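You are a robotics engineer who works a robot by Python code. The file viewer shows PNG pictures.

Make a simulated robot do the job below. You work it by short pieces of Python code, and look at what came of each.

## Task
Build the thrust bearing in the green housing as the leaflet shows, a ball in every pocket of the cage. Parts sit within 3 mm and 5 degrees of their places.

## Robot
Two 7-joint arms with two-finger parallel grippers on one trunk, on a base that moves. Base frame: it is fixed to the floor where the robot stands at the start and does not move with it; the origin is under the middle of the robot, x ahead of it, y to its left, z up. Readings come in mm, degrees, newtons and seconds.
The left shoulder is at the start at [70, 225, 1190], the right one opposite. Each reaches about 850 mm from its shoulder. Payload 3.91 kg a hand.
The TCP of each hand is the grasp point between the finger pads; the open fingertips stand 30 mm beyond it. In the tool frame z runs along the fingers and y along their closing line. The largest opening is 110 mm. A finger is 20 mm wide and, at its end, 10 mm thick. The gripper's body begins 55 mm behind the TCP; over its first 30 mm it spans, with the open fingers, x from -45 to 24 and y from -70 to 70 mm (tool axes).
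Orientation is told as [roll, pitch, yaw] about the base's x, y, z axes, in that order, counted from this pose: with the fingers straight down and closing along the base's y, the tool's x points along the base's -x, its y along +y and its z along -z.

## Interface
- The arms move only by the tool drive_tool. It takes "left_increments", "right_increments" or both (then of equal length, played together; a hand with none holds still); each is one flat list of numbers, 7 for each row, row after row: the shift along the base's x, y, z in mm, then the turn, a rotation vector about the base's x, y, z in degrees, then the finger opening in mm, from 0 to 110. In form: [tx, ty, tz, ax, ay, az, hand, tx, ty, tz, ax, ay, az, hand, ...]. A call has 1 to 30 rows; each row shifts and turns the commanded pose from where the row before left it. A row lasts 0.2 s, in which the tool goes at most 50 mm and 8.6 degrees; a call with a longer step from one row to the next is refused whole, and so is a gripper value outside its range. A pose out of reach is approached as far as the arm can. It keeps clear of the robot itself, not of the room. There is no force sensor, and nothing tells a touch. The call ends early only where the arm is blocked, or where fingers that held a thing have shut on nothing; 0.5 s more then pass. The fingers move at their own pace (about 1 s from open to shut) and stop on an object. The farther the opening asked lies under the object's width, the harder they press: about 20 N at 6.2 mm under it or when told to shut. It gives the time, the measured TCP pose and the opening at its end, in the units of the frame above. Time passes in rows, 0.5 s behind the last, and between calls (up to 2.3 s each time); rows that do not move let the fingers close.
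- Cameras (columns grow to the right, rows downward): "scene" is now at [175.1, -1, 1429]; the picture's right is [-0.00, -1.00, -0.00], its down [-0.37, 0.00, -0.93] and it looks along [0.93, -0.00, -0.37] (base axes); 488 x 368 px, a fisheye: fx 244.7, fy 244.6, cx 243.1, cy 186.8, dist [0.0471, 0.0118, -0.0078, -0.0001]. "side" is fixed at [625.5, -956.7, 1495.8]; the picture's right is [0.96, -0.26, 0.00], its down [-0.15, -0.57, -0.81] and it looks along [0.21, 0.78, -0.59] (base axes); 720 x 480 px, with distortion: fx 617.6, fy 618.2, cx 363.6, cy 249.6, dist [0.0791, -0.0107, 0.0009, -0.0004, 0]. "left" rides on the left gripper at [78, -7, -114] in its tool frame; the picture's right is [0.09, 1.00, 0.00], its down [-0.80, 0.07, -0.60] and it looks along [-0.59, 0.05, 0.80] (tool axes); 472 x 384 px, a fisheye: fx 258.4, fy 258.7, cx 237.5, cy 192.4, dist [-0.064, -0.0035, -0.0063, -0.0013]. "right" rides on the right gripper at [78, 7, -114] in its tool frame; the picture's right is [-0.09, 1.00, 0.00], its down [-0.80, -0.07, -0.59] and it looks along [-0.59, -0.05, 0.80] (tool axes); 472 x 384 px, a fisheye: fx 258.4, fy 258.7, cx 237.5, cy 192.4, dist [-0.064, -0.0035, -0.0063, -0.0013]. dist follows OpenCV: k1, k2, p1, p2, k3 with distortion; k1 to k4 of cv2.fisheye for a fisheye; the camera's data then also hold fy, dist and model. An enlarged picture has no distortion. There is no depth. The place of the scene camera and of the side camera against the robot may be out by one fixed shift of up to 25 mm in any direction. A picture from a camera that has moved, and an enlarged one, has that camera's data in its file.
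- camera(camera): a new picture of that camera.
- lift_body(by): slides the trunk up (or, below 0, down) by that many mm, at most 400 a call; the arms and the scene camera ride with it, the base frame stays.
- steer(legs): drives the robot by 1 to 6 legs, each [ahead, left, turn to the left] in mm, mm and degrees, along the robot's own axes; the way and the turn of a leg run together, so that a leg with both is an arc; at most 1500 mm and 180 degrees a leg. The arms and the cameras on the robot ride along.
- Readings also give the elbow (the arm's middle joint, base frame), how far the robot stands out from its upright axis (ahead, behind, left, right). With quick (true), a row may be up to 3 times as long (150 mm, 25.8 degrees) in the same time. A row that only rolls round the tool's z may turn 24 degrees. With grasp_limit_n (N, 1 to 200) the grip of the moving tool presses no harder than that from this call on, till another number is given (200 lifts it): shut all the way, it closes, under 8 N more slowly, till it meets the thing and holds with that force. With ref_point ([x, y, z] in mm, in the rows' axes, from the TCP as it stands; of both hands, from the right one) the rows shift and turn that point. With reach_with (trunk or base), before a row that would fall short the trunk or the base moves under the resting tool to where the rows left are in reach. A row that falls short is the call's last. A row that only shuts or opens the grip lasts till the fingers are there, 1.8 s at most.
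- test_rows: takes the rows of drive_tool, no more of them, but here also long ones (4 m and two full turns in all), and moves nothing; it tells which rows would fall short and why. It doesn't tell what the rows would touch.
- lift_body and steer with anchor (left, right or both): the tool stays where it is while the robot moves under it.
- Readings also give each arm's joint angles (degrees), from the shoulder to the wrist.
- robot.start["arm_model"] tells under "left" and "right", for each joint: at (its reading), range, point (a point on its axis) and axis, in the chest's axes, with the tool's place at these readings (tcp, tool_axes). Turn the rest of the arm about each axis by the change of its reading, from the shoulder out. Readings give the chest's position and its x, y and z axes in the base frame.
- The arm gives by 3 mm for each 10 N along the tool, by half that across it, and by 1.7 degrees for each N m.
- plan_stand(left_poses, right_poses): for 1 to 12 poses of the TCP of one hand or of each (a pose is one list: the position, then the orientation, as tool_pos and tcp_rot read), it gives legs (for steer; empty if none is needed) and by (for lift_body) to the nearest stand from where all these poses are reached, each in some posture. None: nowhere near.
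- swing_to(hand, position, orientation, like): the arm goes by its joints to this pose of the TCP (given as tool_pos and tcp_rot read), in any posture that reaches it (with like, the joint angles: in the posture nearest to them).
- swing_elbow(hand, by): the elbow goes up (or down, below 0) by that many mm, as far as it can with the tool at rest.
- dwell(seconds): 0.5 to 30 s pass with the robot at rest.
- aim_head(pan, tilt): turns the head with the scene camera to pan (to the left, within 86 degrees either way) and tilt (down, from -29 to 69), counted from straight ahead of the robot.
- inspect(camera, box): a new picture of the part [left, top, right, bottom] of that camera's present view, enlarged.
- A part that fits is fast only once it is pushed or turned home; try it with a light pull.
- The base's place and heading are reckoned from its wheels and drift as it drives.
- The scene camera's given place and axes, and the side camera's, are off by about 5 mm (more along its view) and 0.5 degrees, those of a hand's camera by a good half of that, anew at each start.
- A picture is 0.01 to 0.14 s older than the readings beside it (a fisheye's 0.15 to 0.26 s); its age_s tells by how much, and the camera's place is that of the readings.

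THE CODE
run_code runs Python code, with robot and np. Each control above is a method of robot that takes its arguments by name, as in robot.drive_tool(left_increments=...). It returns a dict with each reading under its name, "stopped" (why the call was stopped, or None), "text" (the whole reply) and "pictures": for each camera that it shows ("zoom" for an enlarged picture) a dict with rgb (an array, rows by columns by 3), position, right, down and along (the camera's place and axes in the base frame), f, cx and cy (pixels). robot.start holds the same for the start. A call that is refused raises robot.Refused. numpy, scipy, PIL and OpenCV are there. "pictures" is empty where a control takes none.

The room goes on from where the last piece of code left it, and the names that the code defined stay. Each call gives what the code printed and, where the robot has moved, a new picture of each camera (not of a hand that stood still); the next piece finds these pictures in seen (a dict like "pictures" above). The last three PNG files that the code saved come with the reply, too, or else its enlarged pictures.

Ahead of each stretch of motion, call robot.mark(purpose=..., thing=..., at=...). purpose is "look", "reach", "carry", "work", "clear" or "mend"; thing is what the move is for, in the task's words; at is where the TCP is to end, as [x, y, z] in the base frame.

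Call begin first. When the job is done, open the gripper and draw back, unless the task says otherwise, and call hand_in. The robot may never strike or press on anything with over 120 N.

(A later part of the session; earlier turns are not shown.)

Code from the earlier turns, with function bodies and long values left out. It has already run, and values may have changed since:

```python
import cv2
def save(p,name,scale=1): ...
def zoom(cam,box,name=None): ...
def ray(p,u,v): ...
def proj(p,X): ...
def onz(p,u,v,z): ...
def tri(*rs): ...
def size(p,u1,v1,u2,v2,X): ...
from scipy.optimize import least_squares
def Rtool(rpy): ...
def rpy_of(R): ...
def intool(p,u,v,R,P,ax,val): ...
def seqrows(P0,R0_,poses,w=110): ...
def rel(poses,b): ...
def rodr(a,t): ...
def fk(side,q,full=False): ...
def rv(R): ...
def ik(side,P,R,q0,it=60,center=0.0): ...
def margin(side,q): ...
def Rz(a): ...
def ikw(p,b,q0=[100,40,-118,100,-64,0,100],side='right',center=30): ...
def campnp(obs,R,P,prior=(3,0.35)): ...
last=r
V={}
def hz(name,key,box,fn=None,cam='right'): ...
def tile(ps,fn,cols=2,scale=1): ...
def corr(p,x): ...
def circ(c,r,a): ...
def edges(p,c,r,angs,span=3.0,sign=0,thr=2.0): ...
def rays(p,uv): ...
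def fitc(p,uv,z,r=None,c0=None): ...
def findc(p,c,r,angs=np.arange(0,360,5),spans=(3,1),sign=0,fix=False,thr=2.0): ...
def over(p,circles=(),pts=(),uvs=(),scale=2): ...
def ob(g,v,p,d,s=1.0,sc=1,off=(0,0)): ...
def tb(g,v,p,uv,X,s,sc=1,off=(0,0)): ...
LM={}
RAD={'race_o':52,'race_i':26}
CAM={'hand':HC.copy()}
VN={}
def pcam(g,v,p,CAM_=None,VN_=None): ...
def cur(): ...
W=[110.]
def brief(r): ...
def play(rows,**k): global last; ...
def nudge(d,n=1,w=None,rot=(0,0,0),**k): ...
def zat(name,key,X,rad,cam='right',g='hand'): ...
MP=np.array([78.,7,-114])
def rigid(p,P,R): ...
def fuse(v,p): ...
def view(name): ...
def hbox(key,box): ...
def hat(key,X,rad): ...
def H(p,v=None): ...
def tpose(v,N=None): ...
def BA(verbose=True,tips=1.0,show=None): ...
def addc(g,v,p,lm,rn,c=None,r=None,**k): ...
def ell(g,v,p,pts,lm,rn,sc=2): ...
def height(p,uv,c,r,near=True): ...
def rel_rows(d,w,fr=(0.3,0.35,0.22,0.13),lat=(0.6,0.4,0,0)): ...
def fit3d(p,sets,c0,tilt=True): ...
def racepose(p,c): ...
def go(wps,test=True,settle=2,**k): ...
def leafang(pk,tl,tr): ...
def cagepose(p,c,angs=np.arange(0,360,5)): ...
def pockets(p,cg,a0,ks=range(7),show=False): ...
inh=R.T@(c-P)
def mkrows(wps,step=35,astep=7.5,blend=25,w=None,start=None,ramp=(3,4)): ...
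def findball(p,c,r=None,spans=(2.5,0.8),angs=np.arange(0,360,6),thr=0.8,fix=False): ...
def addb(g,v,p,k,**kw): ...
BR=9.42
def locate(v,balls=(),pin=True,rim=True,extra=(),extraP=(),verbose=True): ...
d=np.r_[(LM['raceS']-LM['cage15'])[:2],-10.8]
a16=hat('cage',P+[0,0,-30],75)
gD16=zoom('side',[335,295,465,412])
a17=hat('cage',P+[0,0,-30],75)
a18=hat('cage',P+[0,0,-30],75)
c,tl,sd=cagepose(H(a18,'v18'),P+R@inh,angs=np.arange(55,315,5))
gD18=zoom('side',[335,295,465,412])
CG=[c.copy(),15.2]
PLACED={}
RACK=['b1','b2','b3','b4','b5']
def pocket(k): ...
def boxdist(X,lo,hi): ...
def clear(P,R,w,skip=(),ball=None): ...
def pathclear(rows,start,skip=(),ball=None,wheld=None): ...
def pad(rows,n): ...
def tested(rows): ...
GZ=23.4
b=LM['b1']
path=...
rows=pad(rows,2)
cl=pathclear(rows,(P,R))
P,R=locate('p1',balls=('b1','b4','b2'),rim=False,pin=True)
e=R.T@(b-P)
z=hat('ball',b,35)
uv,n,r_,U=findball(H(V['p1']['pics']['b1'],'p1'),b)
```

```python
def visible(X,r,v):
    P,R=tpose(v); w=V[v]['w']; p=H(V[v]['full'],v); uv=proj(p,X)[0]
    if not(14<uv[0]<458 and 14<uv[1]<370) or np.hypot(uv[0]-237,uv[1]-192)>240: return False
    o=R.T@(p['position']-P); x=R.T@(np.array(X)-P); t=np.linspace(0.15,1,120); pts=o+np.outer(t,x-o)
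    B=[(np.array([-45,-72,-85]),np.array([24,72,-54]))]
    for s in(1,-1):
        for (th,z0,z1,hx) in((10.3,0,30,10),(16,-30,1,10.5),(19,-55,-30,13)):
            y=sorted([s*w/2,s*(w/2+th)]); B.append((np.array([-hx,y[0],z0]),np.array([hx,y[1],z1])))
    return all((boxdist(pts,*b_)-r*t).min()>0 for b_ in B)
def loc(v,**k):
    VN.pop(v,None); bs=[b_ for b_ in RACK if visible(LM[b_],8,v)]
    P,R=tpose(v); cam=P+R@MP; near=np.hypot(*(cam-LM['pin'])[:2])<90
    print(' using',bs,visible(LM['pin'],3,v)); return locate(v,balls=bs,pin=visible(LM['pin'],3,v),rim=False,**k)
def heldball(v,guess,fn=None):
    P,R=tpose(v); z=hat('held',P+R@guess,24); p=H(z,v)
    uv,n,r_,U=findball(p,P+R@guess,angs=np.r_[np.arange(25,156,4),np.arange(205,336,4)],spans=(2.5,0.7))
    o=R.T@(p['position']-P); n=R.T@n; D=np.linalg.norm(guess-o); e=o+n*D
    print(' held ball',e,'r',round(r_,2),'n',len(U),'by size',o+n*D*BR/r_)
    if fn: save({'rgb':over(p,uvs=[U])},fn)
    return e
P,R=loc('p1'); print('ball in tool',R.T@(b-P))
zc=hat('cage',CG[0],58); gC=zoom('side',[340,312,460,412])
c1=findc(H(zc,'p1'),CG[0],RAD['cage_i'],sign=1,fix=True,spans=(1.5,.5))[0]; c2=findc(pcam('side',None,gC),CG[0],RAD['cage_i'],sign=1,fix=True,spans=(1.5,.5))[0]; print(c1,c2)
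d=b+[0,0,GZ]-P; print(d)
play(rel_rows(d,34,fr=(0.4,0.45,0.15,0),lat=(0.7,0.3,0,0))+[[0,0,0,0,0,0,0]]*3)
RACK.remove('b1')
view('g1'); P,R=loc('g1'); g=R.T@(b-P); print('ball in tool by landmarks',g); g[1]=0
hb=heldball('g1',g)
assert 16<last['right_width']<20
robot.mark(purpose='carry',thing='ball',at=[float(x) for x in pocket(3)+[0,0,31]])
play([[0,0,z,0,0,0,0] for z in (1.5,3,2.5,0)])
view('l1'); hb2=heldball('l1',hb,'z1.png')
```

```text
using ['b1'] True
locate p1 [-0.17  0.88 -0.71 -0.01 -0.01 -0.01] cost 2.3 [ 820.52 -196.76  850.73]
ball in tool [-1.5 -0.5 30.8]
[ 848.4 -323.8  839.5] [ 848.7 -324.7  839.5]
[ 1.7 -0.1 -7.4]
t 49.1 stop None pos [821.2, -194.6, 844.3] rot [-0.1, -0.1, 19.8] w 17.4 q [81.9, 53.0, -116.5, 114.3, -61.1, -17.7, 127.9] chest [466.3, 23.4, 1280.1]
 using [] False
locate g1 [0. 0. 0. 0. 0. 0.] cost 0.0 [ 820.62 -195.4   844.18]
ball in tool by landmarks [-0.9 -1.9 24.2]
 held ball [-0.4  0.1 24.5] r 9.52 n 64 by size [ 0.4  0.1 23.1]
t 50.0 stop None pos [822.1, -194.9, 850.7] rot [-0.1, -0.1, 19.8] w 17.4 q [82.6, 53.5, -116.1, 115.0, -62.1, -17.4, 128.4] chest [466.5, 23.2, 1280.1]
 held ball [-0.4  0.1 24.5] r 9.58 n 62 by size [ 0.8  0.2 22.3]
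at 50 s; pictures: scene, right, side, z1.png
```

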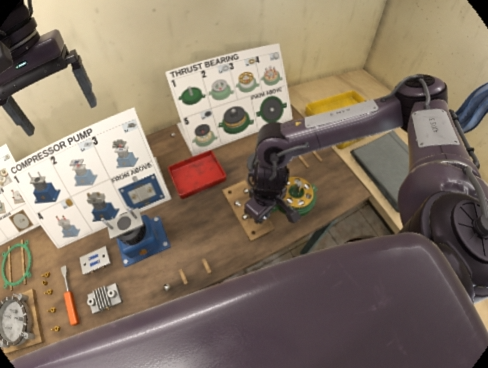

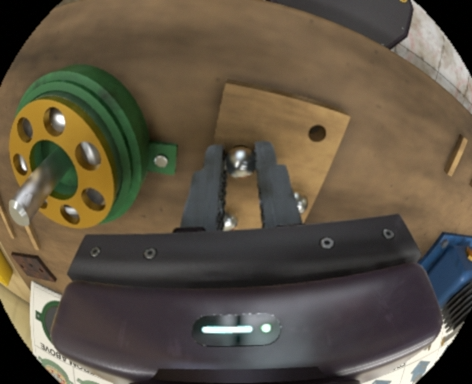

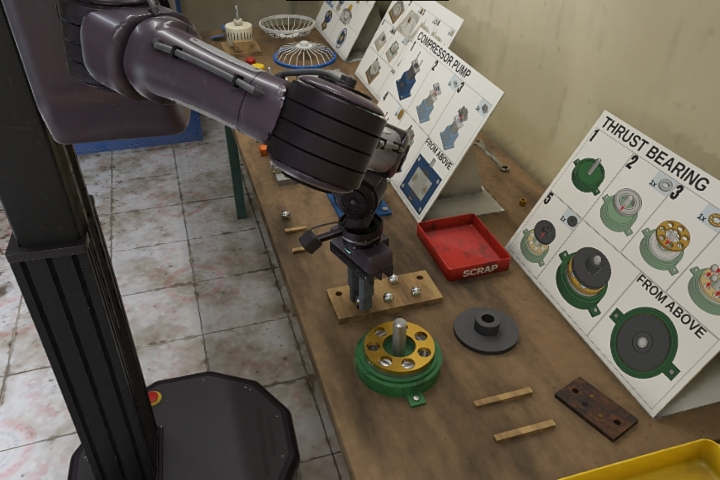

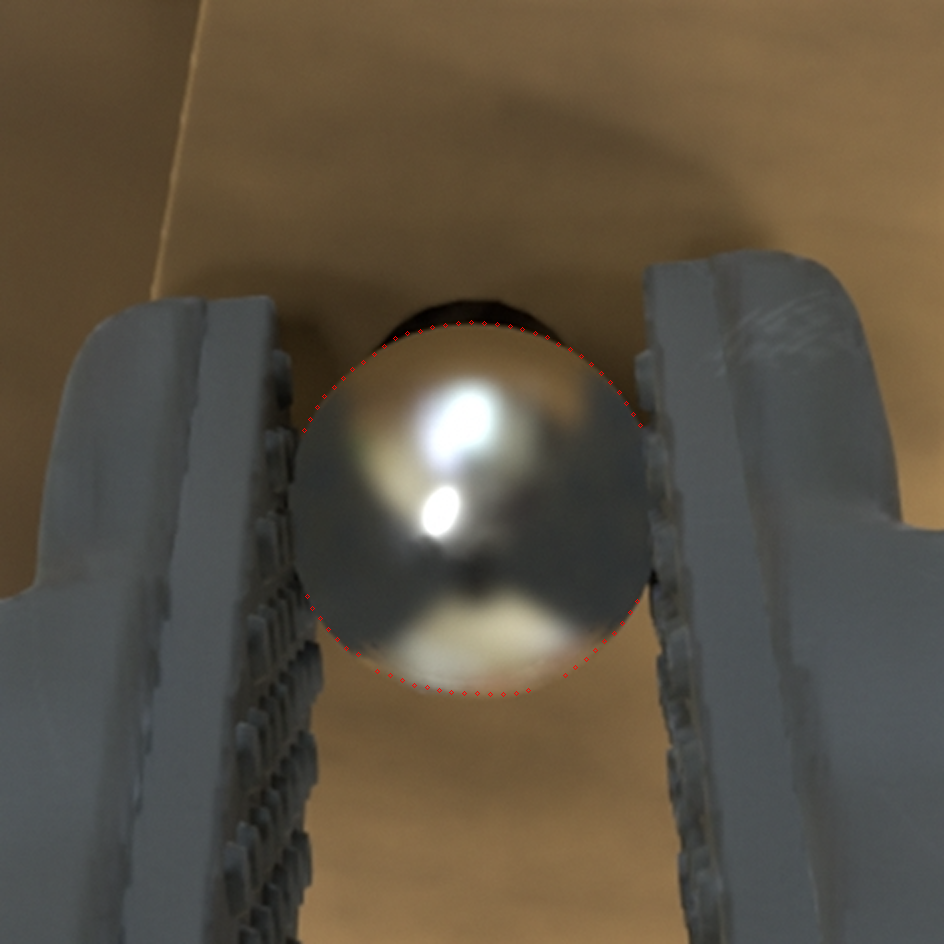

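```python
BR=9.48
def occl(Xs,v,held=None,m=1.2):
    P,R=tpose(v); w=V[v]['w']; o=H(V[v]['full'],v)['position']; t=np.linspace(0.2,0.995,110); out=[]
    B=[(np.array([-45,-72,-85]),np.array([24,72,-53]))]
    for s in(1,-1):
        for (th,z0,z1,hx) in((10.3,0,30,10),(16,-30,1,10.5),(19,-55,-30,13)):
            y=sorted([s*w/2,s*(w/2+th)]); B.append((np.array([-hx,y[0],z0]),np.array([hx,y[1],z1])))
    S=list(PLACED.values())+([P+R@held] if held is not None else [])
    for X in Xs:
        pw=o+np.outer(t,X-o); pt=(pw-P)@R
        bad=any(boxdist(pt,*b_).min()<m for b_ in B) or any(np.linalg.norm(pw-s,axis=1).min()<BR+m for s in S)
        k=pw[:,2]<LM['pin'][2]+1; bad=bad or (np.hypot(*(pw[k]-LM['pin'])[:,:2].T)<10+m+1).any(); out.append(bad)
    return np.array(out)
def cagefit(v,held=None,fn=None):
    P,R=tpose(v); z=hat('cage',CG[0],58); p=H(z,v); x=np.r_[CG[0],CG[1]]; A=np.arange(0,360,5.)
    def cs(x): return [(x[:3],RAD['cage_o']),(x[:3],RAD['cage_i'])]+[(circ(x[:3],38.85,np.array([x[3]+k*360/7]))[0],10.05) for k in range(7) if k not in PLACED]
    rgb=p['rgb'].astype(float); yel=np.clip((rgb[...,0]-rgb[...,2])/(rgb.sum(2)+20)*500+20,0,255); py=dict(p); py['rgb']=np.dstack([yel]*3)
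    vis=[A[~occl(circ(c,r,A),v,held)] for c,r in cs(x)]
    for sp,pp in((3,py),(1.0,py),(0.5,p)):
        U=[edges(pp,c,r,a,sp,0,1.5) for (c,r),a in zip(cs(x),vis)]; D=[rays(p,u)[1] if len(u) else np.zeros((0,3)) for u in U]; o=p['position']
        def res(x): return np.concatenate([np.hypot(*((o+d*((c[2]-o[2])/d[:,2])[:,None])-c)[:,:2].T)-r for (c,r),d in zip(cs(x),D)])
        s=least_squares(res,x,loss='soft_l1' if sp>2 else 'cauchy',f_scale=0.15); x=s.x
    e=res(x); print(' cagefit',x,'n',len(e),'inl',(np.abs(e)<0.25).mean().round(2))
    assert (np.abs(e)<0.25).mean()>0.7
    if fn: save({'rgb':over(p,cs(x)[:2],pts=[c for c,_ in cs(x)[2:]])},fn)
    return x
def topocket(v,k,hb,fn=None):
    x=cagefit(v,hb,fn); P,R=tpose(v); pk=circ(x[:3],38.85,np.array([x[3]+k*360/7]))[0]; B=P+R@hb
    w=V[v]['w']/2; tips=min((P+R@[a,b_,30])[2] for a in(10,-10) for b_ in(w+7,-w-7))
    print(' pocket-ball',pk-B,'tips above cage',round(tips-x[2],1)); return pk-B,tips-x[2]
hb=np.array([0.,0.1,23.8]); k=3; pk=pocket(k); P,R=tpose('l1')
rows,path=mkrows([([P[0],P[1]-2,888],None),([pk[0],pk[1],892],[0,0,20]),([pk[0],pk[1],876],None)],step=26,blend=20,start=(P,R),ramp=(3,4))
rows=pad(rows,2); cl=pathclear(rows,(P,R),ball=hb,wheld=18); print(cl); assert cl.min()>5
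play(tested(rows)); assert last['stopped'] is None
view('h1'); hb=heldball('h1',hb); d,gap=topocket('h1',k,hb,'z1.png')
save(zoom('side',[335,295,465,412]),'z2.png',2)
```

```text
[20.3 22.5 32.6 48.7 41.9 21.  10.1 10.3 12.5 12.7 12.7 12.7]
t 52.5 stop None pos [810.3, -317.7, 876.8] rot [-0.1, -0.1, 19.8] w 17.4 q [87.4, 77.0, -116.5, 116.5, -63.7, -13.3, 106.6] chest [466.1, 24.2, 1280.1]
 held ball [-0.1  0.1 23.7] r 9.52 n 54 by size [ 0.2  0.1 23.2]
 cagefit [ 848.  -325.1  839.8   15. ] n 211 inl 1.0
 pocket-ball [ -0.3   0.6 -12.1] tips above cage 5.8
at 53 s; pictures: scene, right, side, z1.png, z2.png
```

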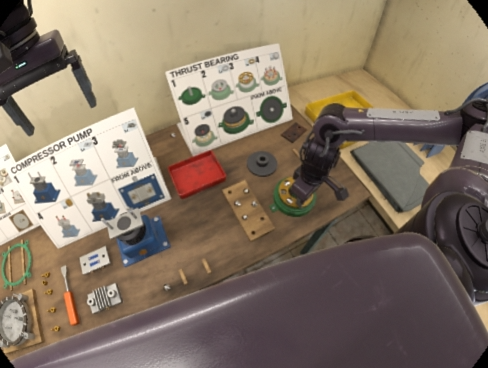

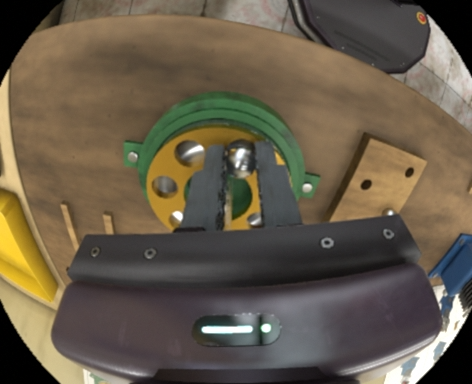

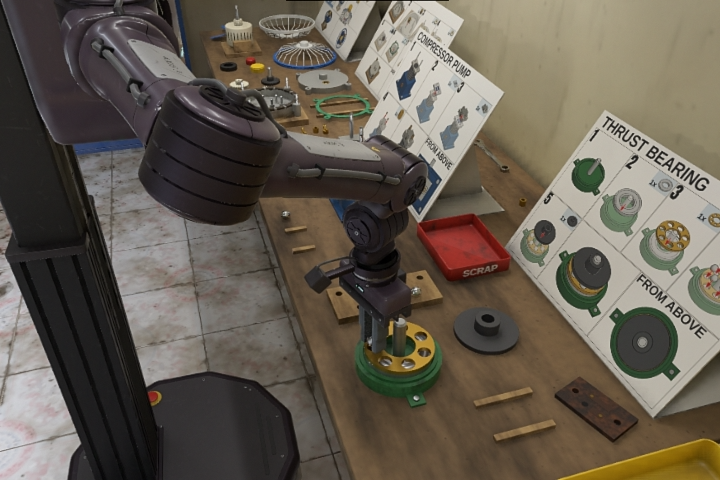

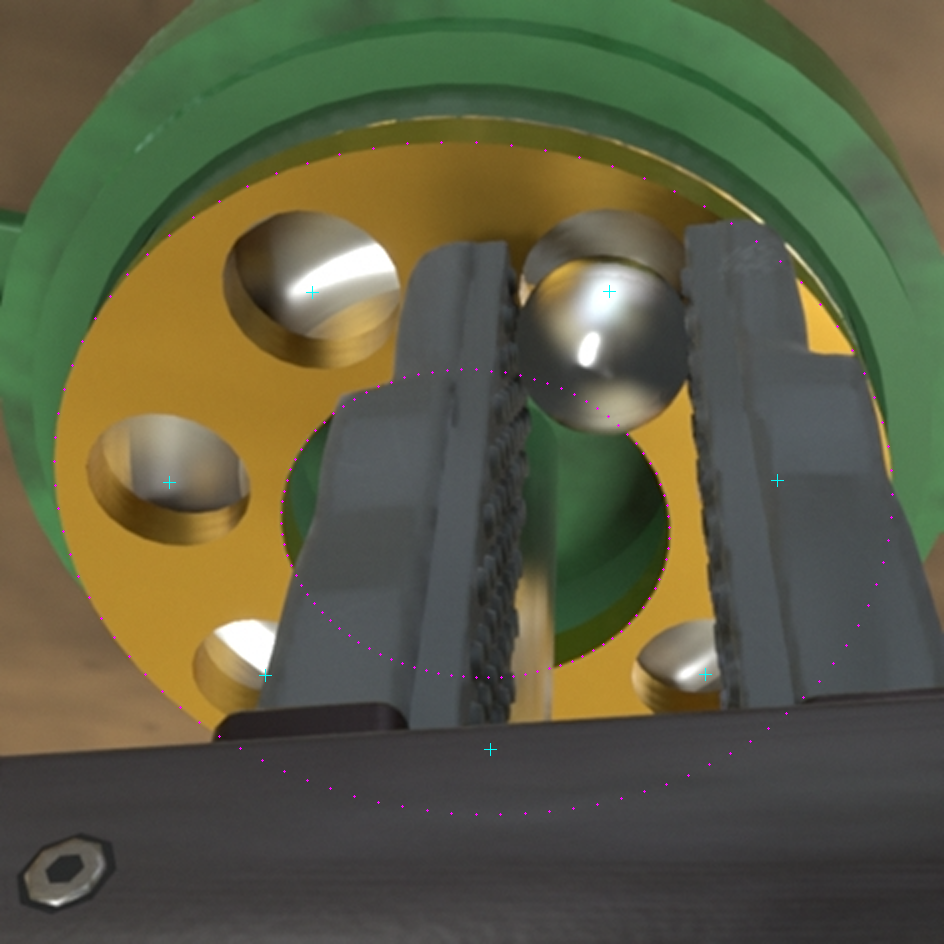

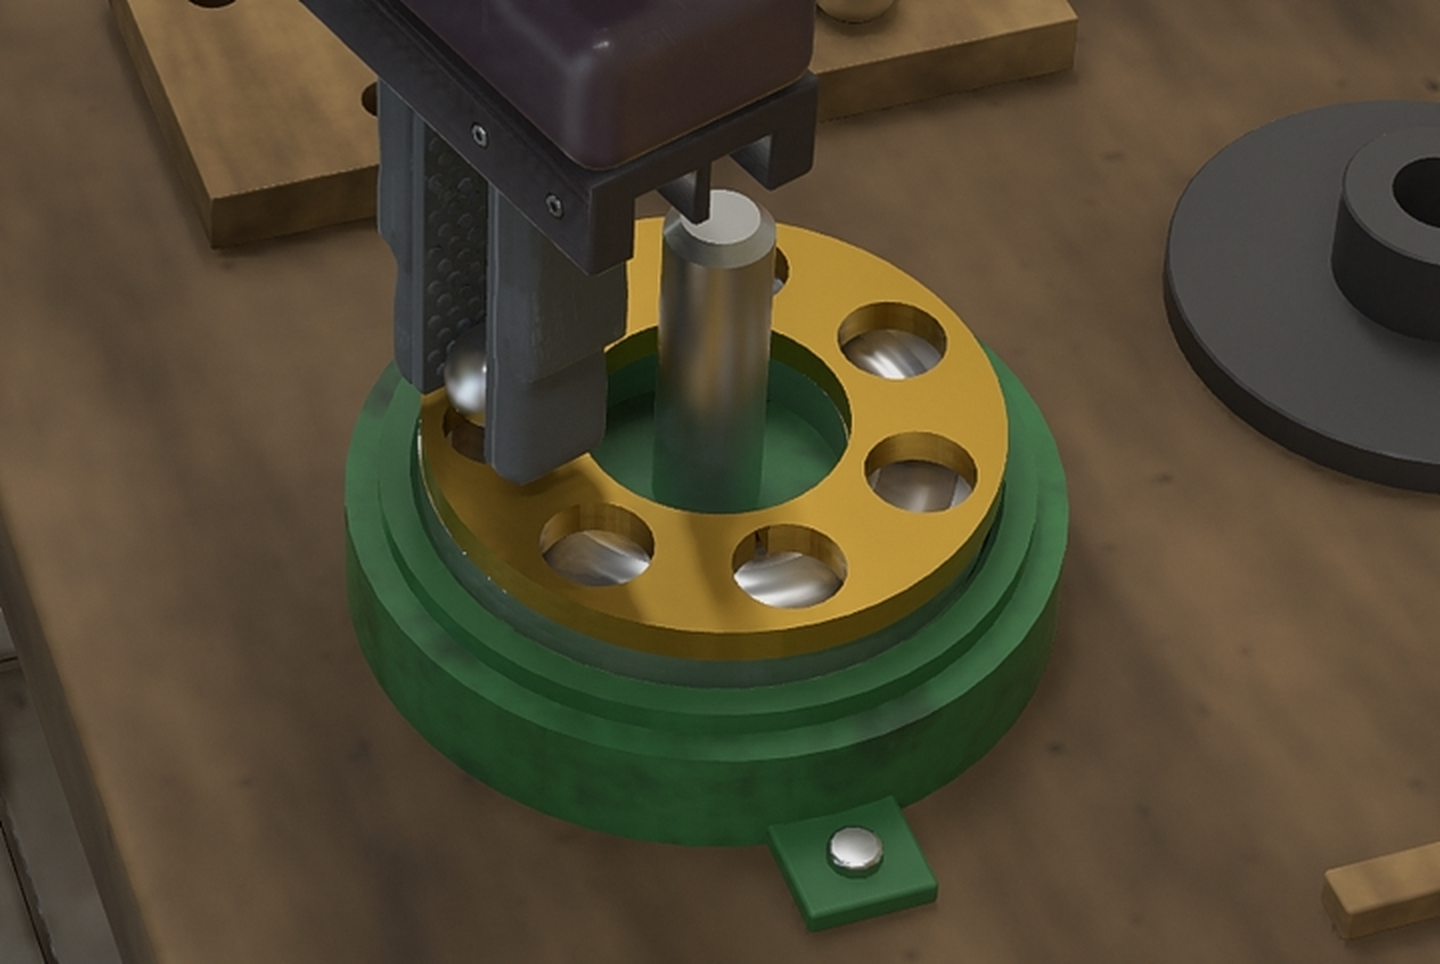

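```python
def seat(n,k,hb,d,gap,w=26):
    play(rel_rows([d[0],d[1],-(gap-0.8)],0,fr=(0.4,0.45,0.15,0),lat=(0.7,0.3,0,0)))
    view('s'+n); d,gap=topocket('s'+n,k,hb); P,R=tpose('s'+n); cl=clear(P,R,w); print(' clearance open',round(cl,1))
    assert np.hypot(*d[:2])<1.8 and gap<2.5 and cl>0.5
    robot.mark(purpose='clear',thing='ball',at=[float(x) for x in P+[0,0,25]])
    play([[0,0,0,0,0,0,w]]*2)
    return checkseat(n,k)
def checkseat(n,k):
    v='r'+n; view(v); PLACED[k]=pocket(k)-[0,0,0.8]; x=cagefit(v); pk=circ(x[:3],38.85,np.array([x[3]+k*360/7]))[0]
    z=hat('ball',pk,26); p=H(z,v); uv,nn,r_,U=findball(p,pk-[0,0,0.8],angs=np.r_[np.arange(25,156,4)],spans=(2,0.7),fix=True)
    w=pk-[0,0,0.8]-p['position']; print(' seated ball off the expected ray by',nn*(w@nn)-w)
    s=zoom('side',[340,305,460,400]); tile([over(p,uvs=[U],pts=[pk],scale=1),s],'z1.png',2,1.3)
seat('1',3,hb,d,gap)
```

```text
t 53.5 stop None pos [811.0, -316.4, 870.3] rot [-0.1, 0.0, 19.8] w 17.4 q [86.8, 76.4, -116.7, 116.0, -62.9, -13.6, 106.6] chest [466.3, 24.3, 1280.1]
 cagefit [ 849.1 -323.4  838.1   15. ] n 207 inl 0.99
 pocket-ball [ 0.1  0.7 -8.5] tips above cage 2.2
 clearance open 12.3
t 54.7 stop None pos [810.4, -317.6, 871.5] rot [0.0, 0.0, 20.3] w 26.4 q [86.8, 76.5, -116.6, 115.8, -63.0, -13.4, 106.0] chest [466.3, 24.3, 1280.1]
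 cagefit [ 848.4 -324.3  839.4   15.1] n 179 inl 1.0
 seated ball off the expected ray by [-0.9  0.9 -0.3]
at 55 s; pictures: scene, right, side, z1.png
```

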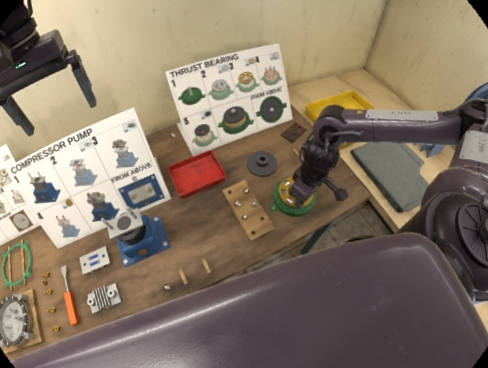

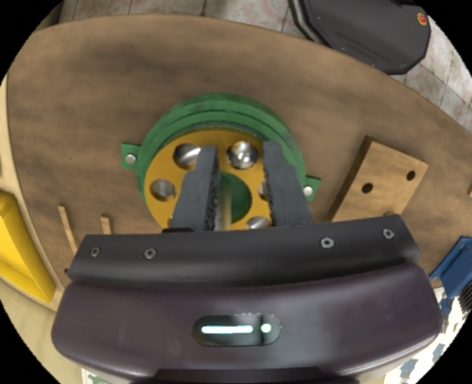

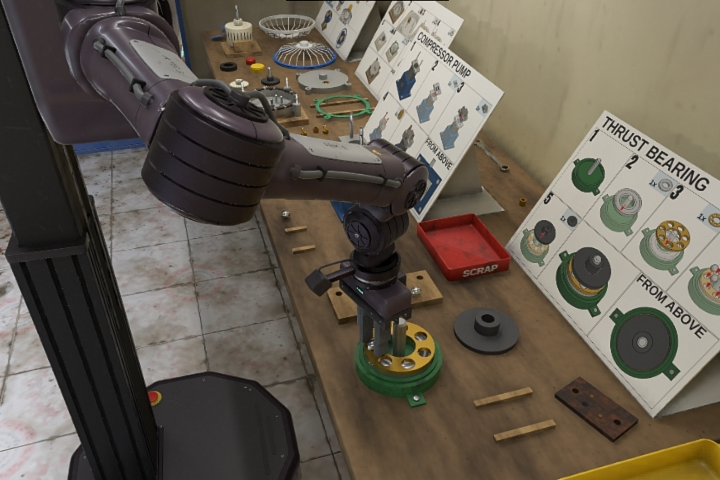

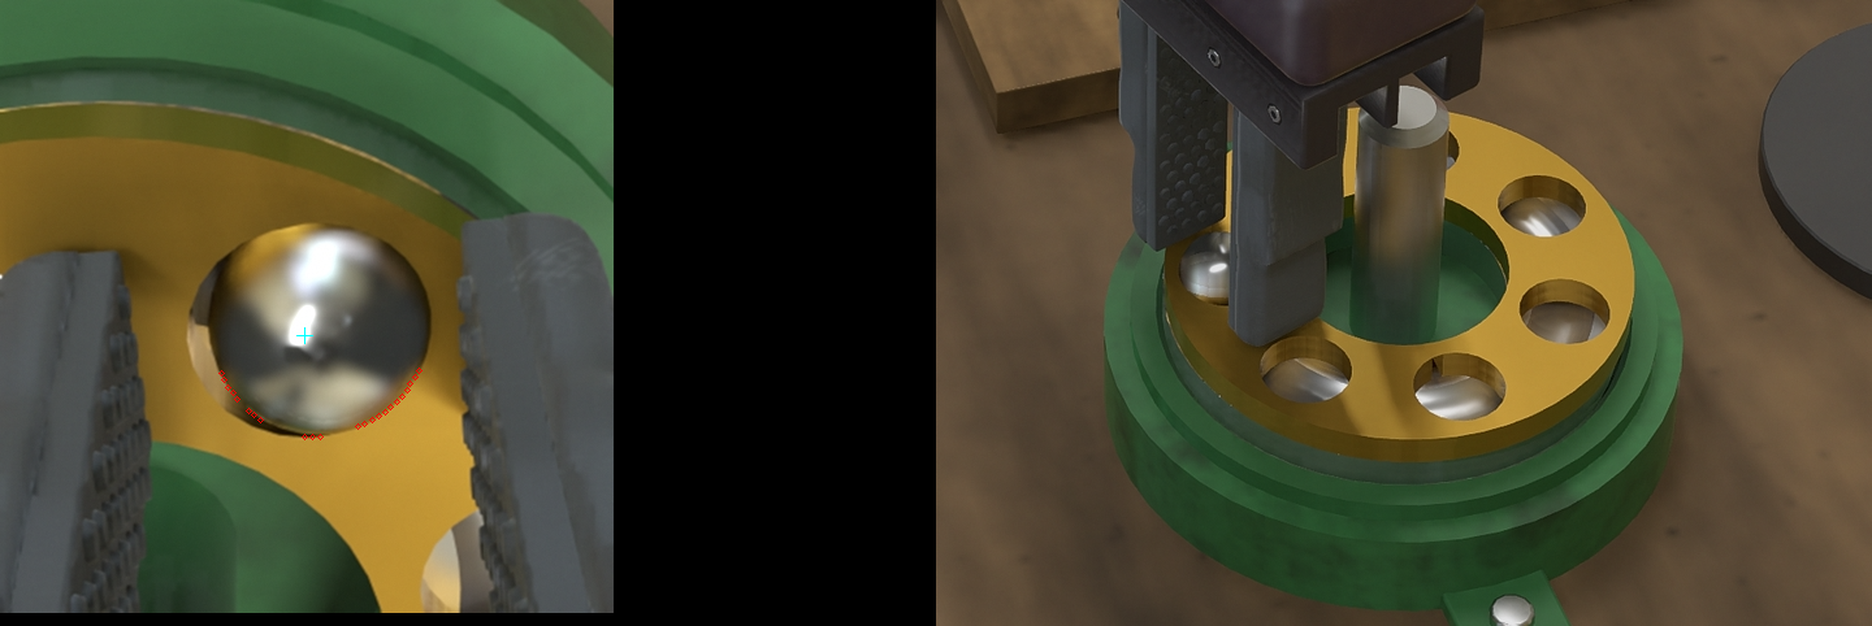

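```python
def route(start,end,yaw,ztr=893,need=7,ball=None,skip=(),w=None,step=34,ramp=(2.5,4),mid=()):
    P,R=start; end=np.array(end,float); y0=rpy_of(R)[2]; pin=LM['pin']; best=None
    cands=[(ztr,None)]+[(ztr,circ(pin,r_,np.array([a_]))[0]) for r_ in(50,60) for a_ in range(0,360,20)]+[(932,None)]
    def ln(c):
        pts=[P[:2]]+([c[1][:2]] if c[1] is not None else [])+[end[:2]]; return sum(np.linalg.norm(pts[i+1]-pts[i]) for i in range(len(pts)-1))+1.5*(c[0]-ztr)
    for z,via in sorted(cands,key=ln):
        wps=[([P[0],P[1],z],None)]
        if via is not None:
            f=np.linalg.norm(via[:2]-P[:2]); f/=f+np.linalg.norm(via[:2]-end[:2]); wps.append(([via[0],via[1],z],[0,0,y0+f*(yaw-y0)]))
        wps+=[([end[0],end[1],z],[0,0,yaw]),(end,None)]
        rows,path=mkrows(wps,step=step,blend=20,start=start,ramp=ramp)
        if w is not None:
            for i,(p,_) in enumerate(path): rows[i,6]=w if np.linalg.norm(p-P)>60 else W[0]
        rows=pad(rows,2); cl=pathclear(rows,start,skip=skip,ball=ball,wheld=18 if ball is not None else None)
        if cl.min()>=need: print(' route',z,via,'rows',len(rows),'clear',cl.min().round(1)); return rows
    raise RuntimeError('no route')
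def ballat(v,b,fn=None):
    """ball on its known height, seen from view v"""
    P,R=tpose(v); z=hat('ball',b,26); p=H(z,v); uv,n,r_,U=findball(p,b,spans=(3.5,0.7)); o=p['position']; X=o+n*(b[2]-o[2])/n[2]
    print(' ball',X,'in tool',R.T@(X-P),'r',round(r_,2),'n',len(U)); assert len(U)>28 and abs(r_-BR)<0.3
    if fn: save({'rgb':over(p,uvs=[U],scale=1)},fn)
    return X
def fetch(n,name,yaw,k,v0,need=7):
    b=LM[name]; robot.mark(purpose='reach',thing='ball',at=[float(x) for x in b+[0,0,GZ]])
    play(tested(route(tpose(v0),b+[0,0,GZ+7],yaw,w=34,skip=(name,),need=need))); assert last['stopped'] is None
    return grip(n,name,k)
def grip(n,name,k):
    b=LM[name]; v='p'+n; view(v); P,R=loc(v); X=ballat(v,b); d=X+[0,0,GZ]-P; print(' move',d); assert np.hypot(*d[:2])<5 and -11<d[2]<-3
    play(rel_rows(d,34,fr=(0.4,0.45,0.15,0),lat=(0.7,0.3,0,0))+[[0,0,0,0,0,0,0]]*3)
    if name in RACK: RACK.remove(name)
    assert 16<last['right_width']<20
    view('g'+n); hb=heldball('g'+n,np.array([0,0,GZ+0.3]))
    robot.mark(purpose='carry',thing='ball',at=[float(x) for x in pocket(k)+[0,0,31]])
    assert hb[2]<25.5 and abs(hb[0])<3
    return hb
def bring(n,k,yaw,hb,need=7):
    pk=pocket(k); R=Rtool([0,0,yaw]); end=pk+[0,0,12.5]-R@hb; P,R0_=tpose('g'+n)
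    pre=np.array([[0,0,z,0,0,0,0] for z in(1.5,4.)])
    rows=route((P+[0,0,5.5],R0_),end,yaw,ball=hb,step=27,ramp=(2.5,4),need=need)
    play(tested(np.vstack([pre,rows]))); assert last['stopped'] is None
    view('h'+n); hb=heldball('h'+n,hb); d,gap=topocket('h'+n,k,hb,'z2.png'); assert np.hypot(*d[:2])<4 and 2<gap<10
    return hb,d,gap
hb=fetch('2','b4',50,4,'r1')
```

```text
Traceback (most recent call last):
  File "code51", line 44, in <module>
    hb=fetch('2','b4',50,4,'r1')
  File "code51", line 26, in fetch
    play(tested(route(tpose(v0),b+[0,0,GZ+7],yaw,w=34,skip=(name,),need=need))); assert last['stopped'] is None
                ~~~~~^^^^^^^^^^^^^^^^^^^^^^^^^^^^^^^^^^^^^^^^^^^^^^^^^^^^^^^^
  File "code51", line 17, in route
    raise RuntimeError('no route')
RuntimeError: no route
at 55 s; pictures: none, as the robot has not moved
```

```python
def route(start,end,yaw,ztr=896,need=7,ball=None,skip=(),w=None,step=34,ramp=(2.5,4),mid=()):
    P,R=start; end=np.array(end,float); y0=rpy_of(R)[2]; pin=LM['pin']
    c0=clear(P,R,18 if ball is not None else W[0],skip,ball); c1=clear(end,Rtool([0,0,yaw]),18 if ball is not None else w,skip,ball)
    cands=[(ztr,None)]+[(ztr,circ(pin,r_,np.array([a_]))[0]) for r_ in(50,60) for a_ in range(0,360,20)]+[(932,None)]
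    def ln(c):
        pts=[P[:2]]+([c[1][:2]] if c[1] is not None else [])+[end[:2]]; return sum(np.linalg.norm(pts[i+1]-pts[i]) for i in range(len(pts)-1))+1.5*(c[0]-ztr)
    for z,via in sorted(cands,key=ln):
        wps=[([P[0],P[1],z],None)]
        if via is not None:
            f=np.linalg.norm(via[:2]-P[:2]); f/=f+np.linalg.norm(via[:2]-end[:2]); wps.append(([via[0],via[1],z],[0,0,y0+f*(yaw-y0)]))
        wps+=[([end[0],end[1],z],[0,0,yaw]),(end,None)]
        rows,path=mkrows(wps,step=step,blend=20,start=start,ramp=ramp)
        if w is not None:
            for i,(p,_) in enumerate(path): rows[i,6]=w if np.linalg.norm(p-P)>60 else W[0]
        cl=pathclear(rows,start,skip=skip,ball=ball,wheld=18 if ball is not None else None)
        pp=[P]+[p for p,_ in path]
        nd=np.array([min(need,c0-0.5) if np.linalg.norm(pp[i]-P)<12 else (min(need,c1-0.5) if np.linalg.norm(pp[i+1]-end)<25 else need) for i in range(len(rows))])
        if (cl>=nd).all(): print(' route',z,via,'rows',len(rows),'clear',cl); return pad(rows,2)
    raise RuntimeError('no route')
hb=fetch('2','b4',50,4,'r1')
```

```text
route 896 None rows 10 clear [ 4.2  7.8  7.3 23.7 45.9 36.6 33.5 19.2 12.9 12.2]
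t 57.2 stop None pos [842.3, -150.9, 850.5] rot [0.0, -0.2, 49.9] w 34.6 q [84.4, 43.2, -116.6, 111.0, -62.4, -14.6, 105.2] chest [465.6, 25.2, 1279.1]
 using ['b2', 'b3', 'b4'] False
locate p2 [0.57 0.23 0.12 0.   0.01 0.03] cost 1.6 [ 842.39 -150.96  850.61]
 ball [ 844.8 -152.3  820.1] in tool [-0.5 -2.8 30.5] r 9.33 n 44
 move [ 2.5 -1.3 -7.1]
t 59.4 stop None pos [847.2, -153.6, 844.9] rot [0.0, -0.2, 49.9] w 17.2 q [83.6, 42.9, -116.8, 109.2, -61.5, -14.5, 103.8] chest [465.5, 25.2, 1279.1]
 held ball [ 0.   0.1 23.7] r 9.47 n 56 by size [-0.1  0.1 23.9]
at 59 s; pictures: scene, right, side, 238_zoom.png, 239_zoom.png, 242_zoom.png
```

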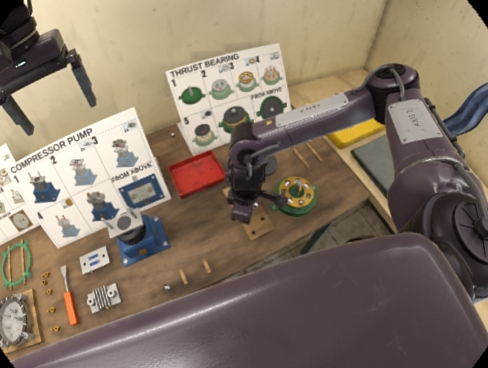

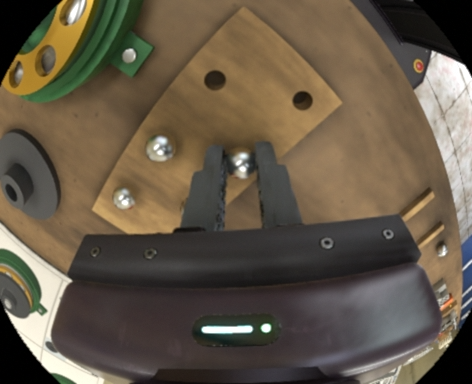

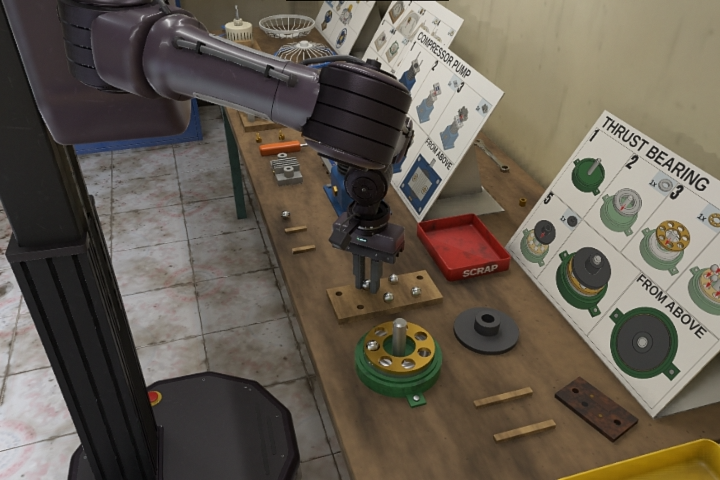

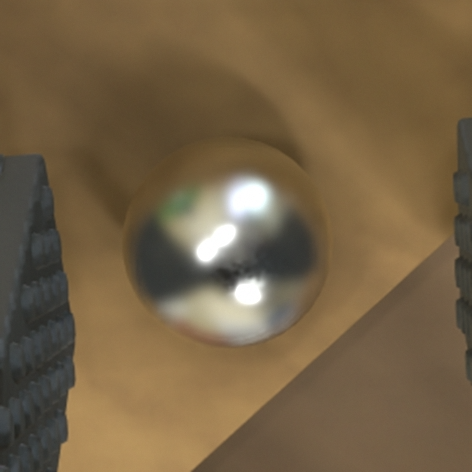

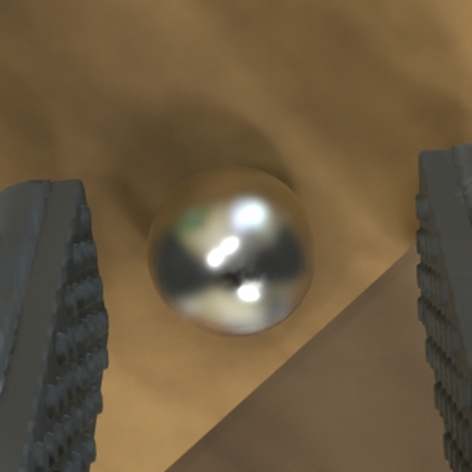

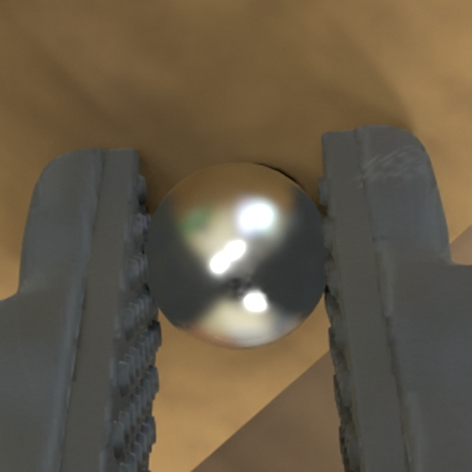

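```python
def pathclear(rows,start,skip=(),ball=None,wheld=None):
    P,R=start; F=P.copy(); out=[]; wp=[W[0]]*5
    for r_ in rows:
        wp.append(r_[6]); m=1e9
        for k in range(4):
            P=P+r_[:3]/4; R=cv2.Rodrigues(np.radians(r_[3:6]/4))[0]@R; F=F+(P-F)*(1-np.exp(-0.05/0.15))
            for w in ([wheld] if wheld else np.linspace(min(wp[-7:]),max(wp[-7:]),1+int(np.ceil((max(wp[-7:])-min(wp[-7:]))/16)))): m=min(m,clear(P,R,w,skip,ball),clear(F,R,w,skip,ball))
        out.append(m)
    return np.array(out)
GAIN=0.7
def rel_rows(d,w,fr=(0.3,0.35,0.22,0.13),lat=(0.6,0.4,0,0)):
    return [[d[0]*l*GAIN,d[1]*l*GAIN,d[2]*f,0,0,0,w] for f,l in zip(fr,lat)]
hb,d,gap=bring('2',4,72,hb,need=9)
```

```text
route 896 [ 788.  -323.7  887.2] rows 14 clear [17.4 17.9 23.7 33.1 36.8 39.5 43.  25.2 17.8 17.8 12.4 10.6 11.1 10. ]
t 63.1 stop None pos [820.4, -349.8, 875.5] rot [-0.1, 0.1, 71.9] w 17.2 q [91.6, 78.7, -120.4, 112.2, -62.7, -10.4, 48.8] chest [466.5, 21.8, 1279.6]
 held ball [-0.1  0.1 23.7] r 9.5 n 57 by size [ 0.1  0.1 23.4]
 cagefit [ 848.7 -325.2  839.8   15. ] n 218 inl 1.0
 pocket-ball [ -1.   -0.8 -11.9] tips above cage 5.6
at 63 s; pictures: scene, right, side, z2.png
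```

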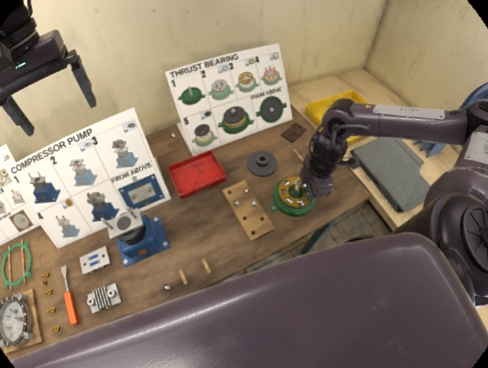

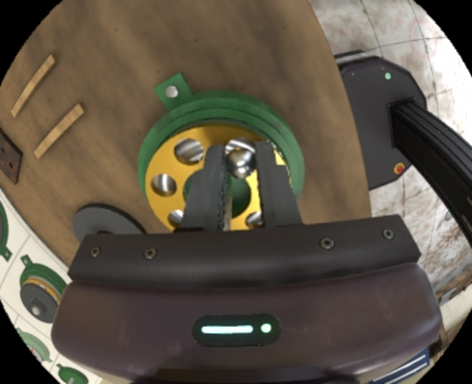

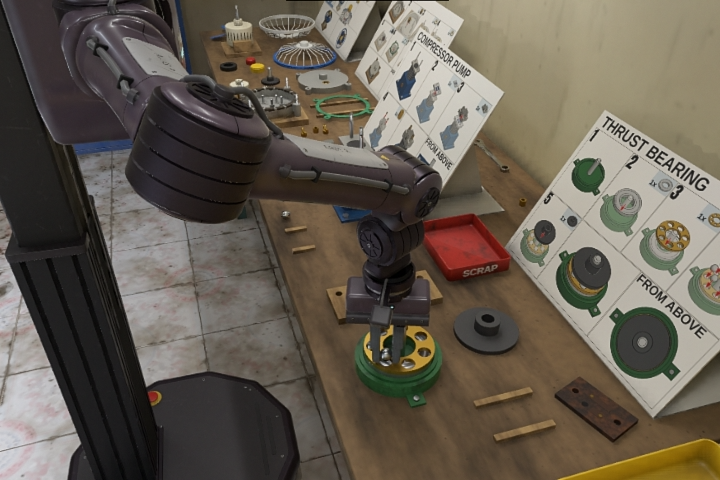

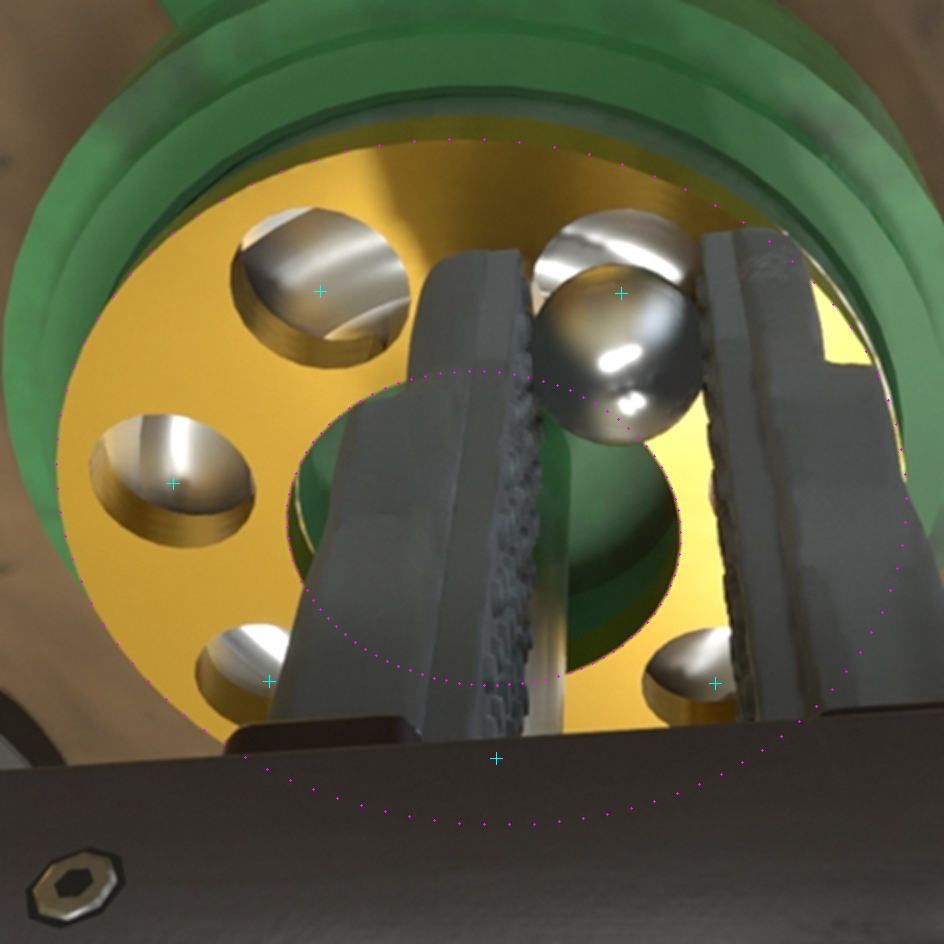

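```python
def seat(n,k,hb,d,gap,w=26):
    play(rel_rows([d[0],d[1],-(gap-0.5)],0,fr=(0.4,0.45,0.15,0),lat=(0.7,0.3,0,0)))
    view('s'+n); d,gap=topocket('s'+n,k,hb); P,R=tpose('s'+n); cl=clear(P,R,w); print(' clearance open',round(cl,1))
    assert np.hypot(*d[:2])<2.0 and gap<2.6 and cl>0.5
    robot.mark(purpose='clear',thing='ball',at=[float(x) for x in P+[0,0,25]])
    play([[0,0,0,0,0,0,w]]*2)
    return checkseat(n,k)
seat('2',4,hb,d,gap)
for k_,y_ in((2,60),(2,70),(2,80),(1,30),(1,45),(1,55),(5,100),(5,110),(5,120),(0,-10),(0,0),(0,140),(6,-10),(6,10),(6,20),(6,150)):
    print(k_,y_,round(clear(pocket(k_)+[0,0,31],Rtool([0,0,y_]),26),1))
```

```text
t 64.0 stop None pos [818.5, -348.9, 870.3] rot [-0.1, 0.1, 71.9] w 17.2 q [93.3, 78.2, -123.6, 111.8, -61.1, -10.4, 48.7] chest [466.8, 22.5, 1280.0]
 cagefit [ 848.1 -324.1  839.4   15. ] n 213 inl 1.0
 pocket-ball [-0.1 -0.2 -6.9] tips above cage 0.5
 clearance open 8.6
t 65.0 stop None pos [818.0, -348.6, 870.2] rot [0.0, 0.0, 71.9] w 26.3 q [93.2, 78.2, -123.5, 111.8, -61.1, -10.4, 48.7] chest [466.7, 22.5, 1280.0]
 cagefit [ 848.4 -323.9  839.5   14.9] n 164 inl 1.0
 seated ball off the expected ray by [-0.4  0.5  0.1]
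2 60 0.4
2 70 5.2
2 80 9.7
1 30 10.9
1 45 15.6
1 55 18.1
5 100 0.5
5 110 3.8
5 120 7.7
0 -10 15.2
0 0 17.7
0 140 2.7
6 -10 14.9
6 10 6.8
6 20 2.0
6 150 20.0
at 65 s; pictures: scene, right, side, z1.png
```

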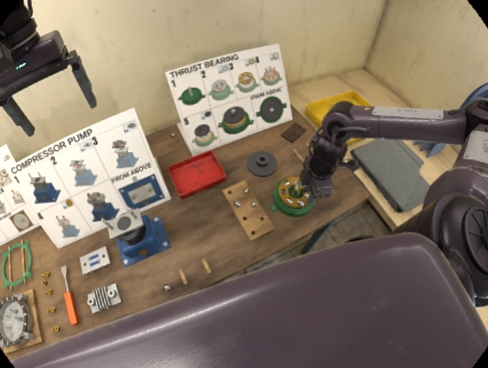

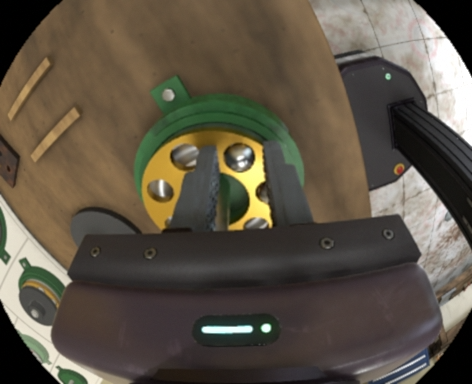

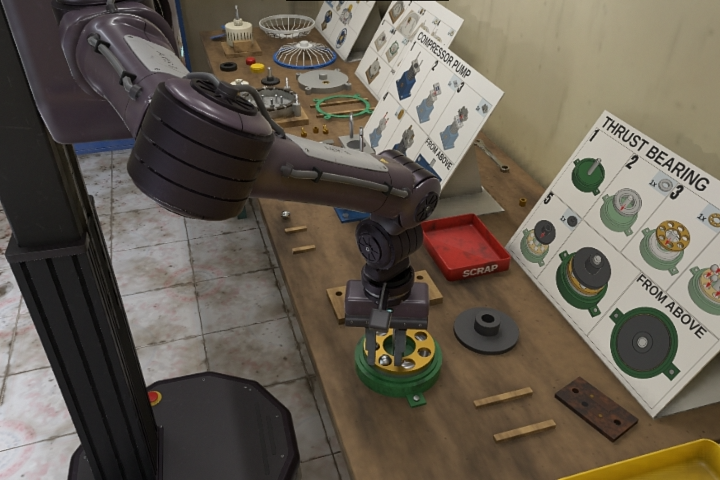

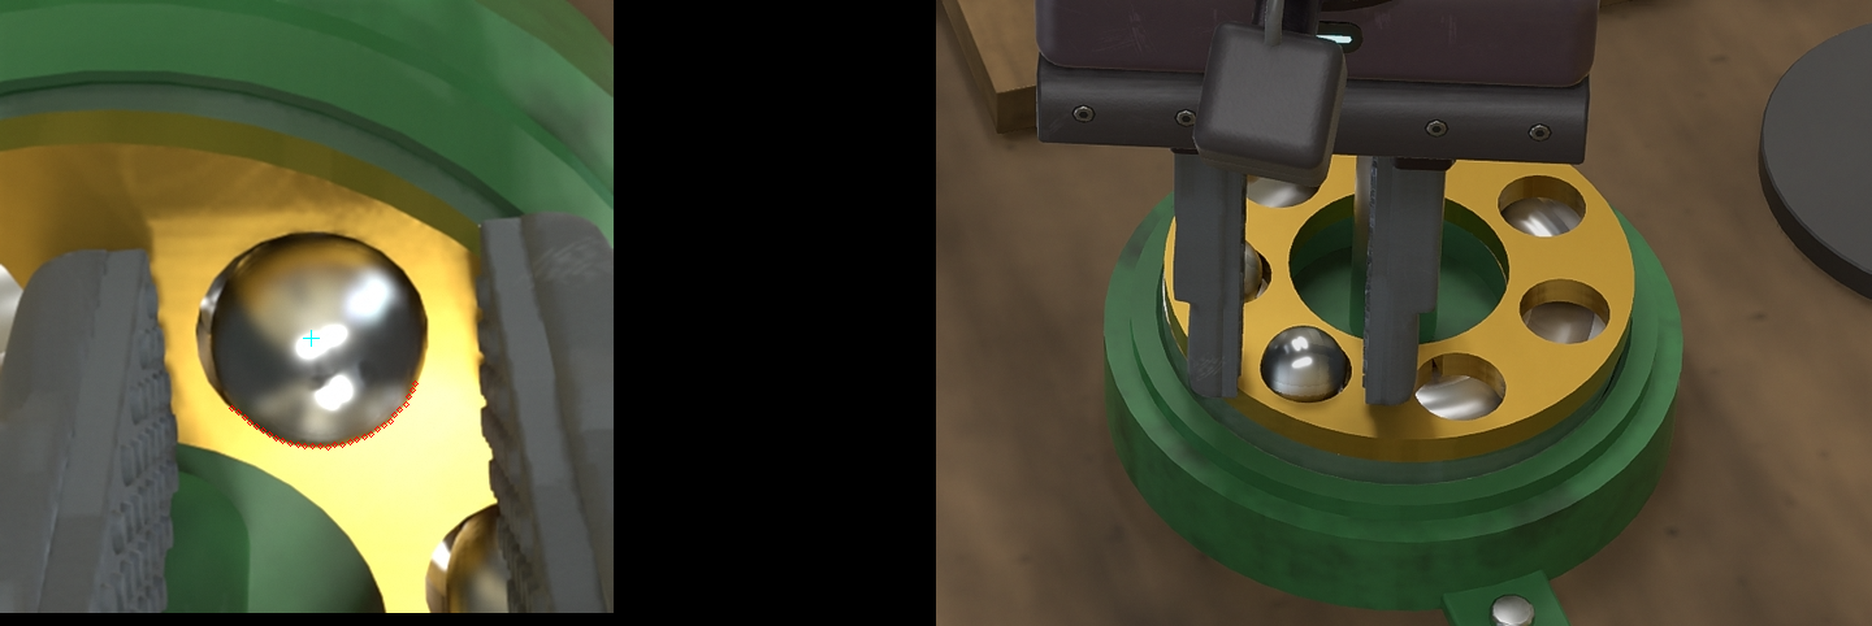

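```python
hb=fetch('3','b2',78,2,'r2',need=9)
hb,d,gap=bring('3',2,83,hb,need=9)
```

```text
Traceback (most recent call last):
  File "code55", line 2, in <module>
    hb=fetch('3','b2',78,2,'r2',need=9)
  File "code51", line 26, in fetch
    play(tested(route(tpose(v0),b+[0,0,GZ+7],yaw,w=34,skip=(name,),need=need))); assert last['stopped'] is None
                ~~~~~^^^^^^^^^^^^^^^^^^^^^^^^^^^^^^^^^^^^^^^^^^^^^^^^^^^^^^^^
  File "code52", line 20, in route
    raise RuntimeError('no route')
RuntimeError: no route
at 65 s; pictures: none, as the robot has not moved
```

```python
st_=tpose('r2'); P=st_[0]; e_=LM['b2']+[0,0,GZ+7]
for z,via in((896,[788,-324]),(900,[790,-310]),(936,None)):
    wps=[([P[0],P[1],z],None)]+([(via+[z],None)] if via else [])+[([e_[0],e_[1],z],[0,0,78]),(e_,None)]
    rows,path=mkrows(wps,step=34,blend=20,start=st_,ramp=(2.5,4)); print(pathclear(rows,st_,skip=('b2',)))
print(clear(*st_,26))
```

```text
[ 2.6  5.   9.3  9.9 11.5 19.4 44.7 36.5 21.5 15.9 15.2]
[ 2.6  5.3  6.9  8.7 15.5 23.5 47.9 37.7 21.7 15.9 15.2]
[ 2.6  6.  10.3  7.9 10.6 19.  45.6 69.9 40.2 22.2 16.  15.2]
2.5311626025087044
at 65 s; pictures: none, as the robot has not moved
```

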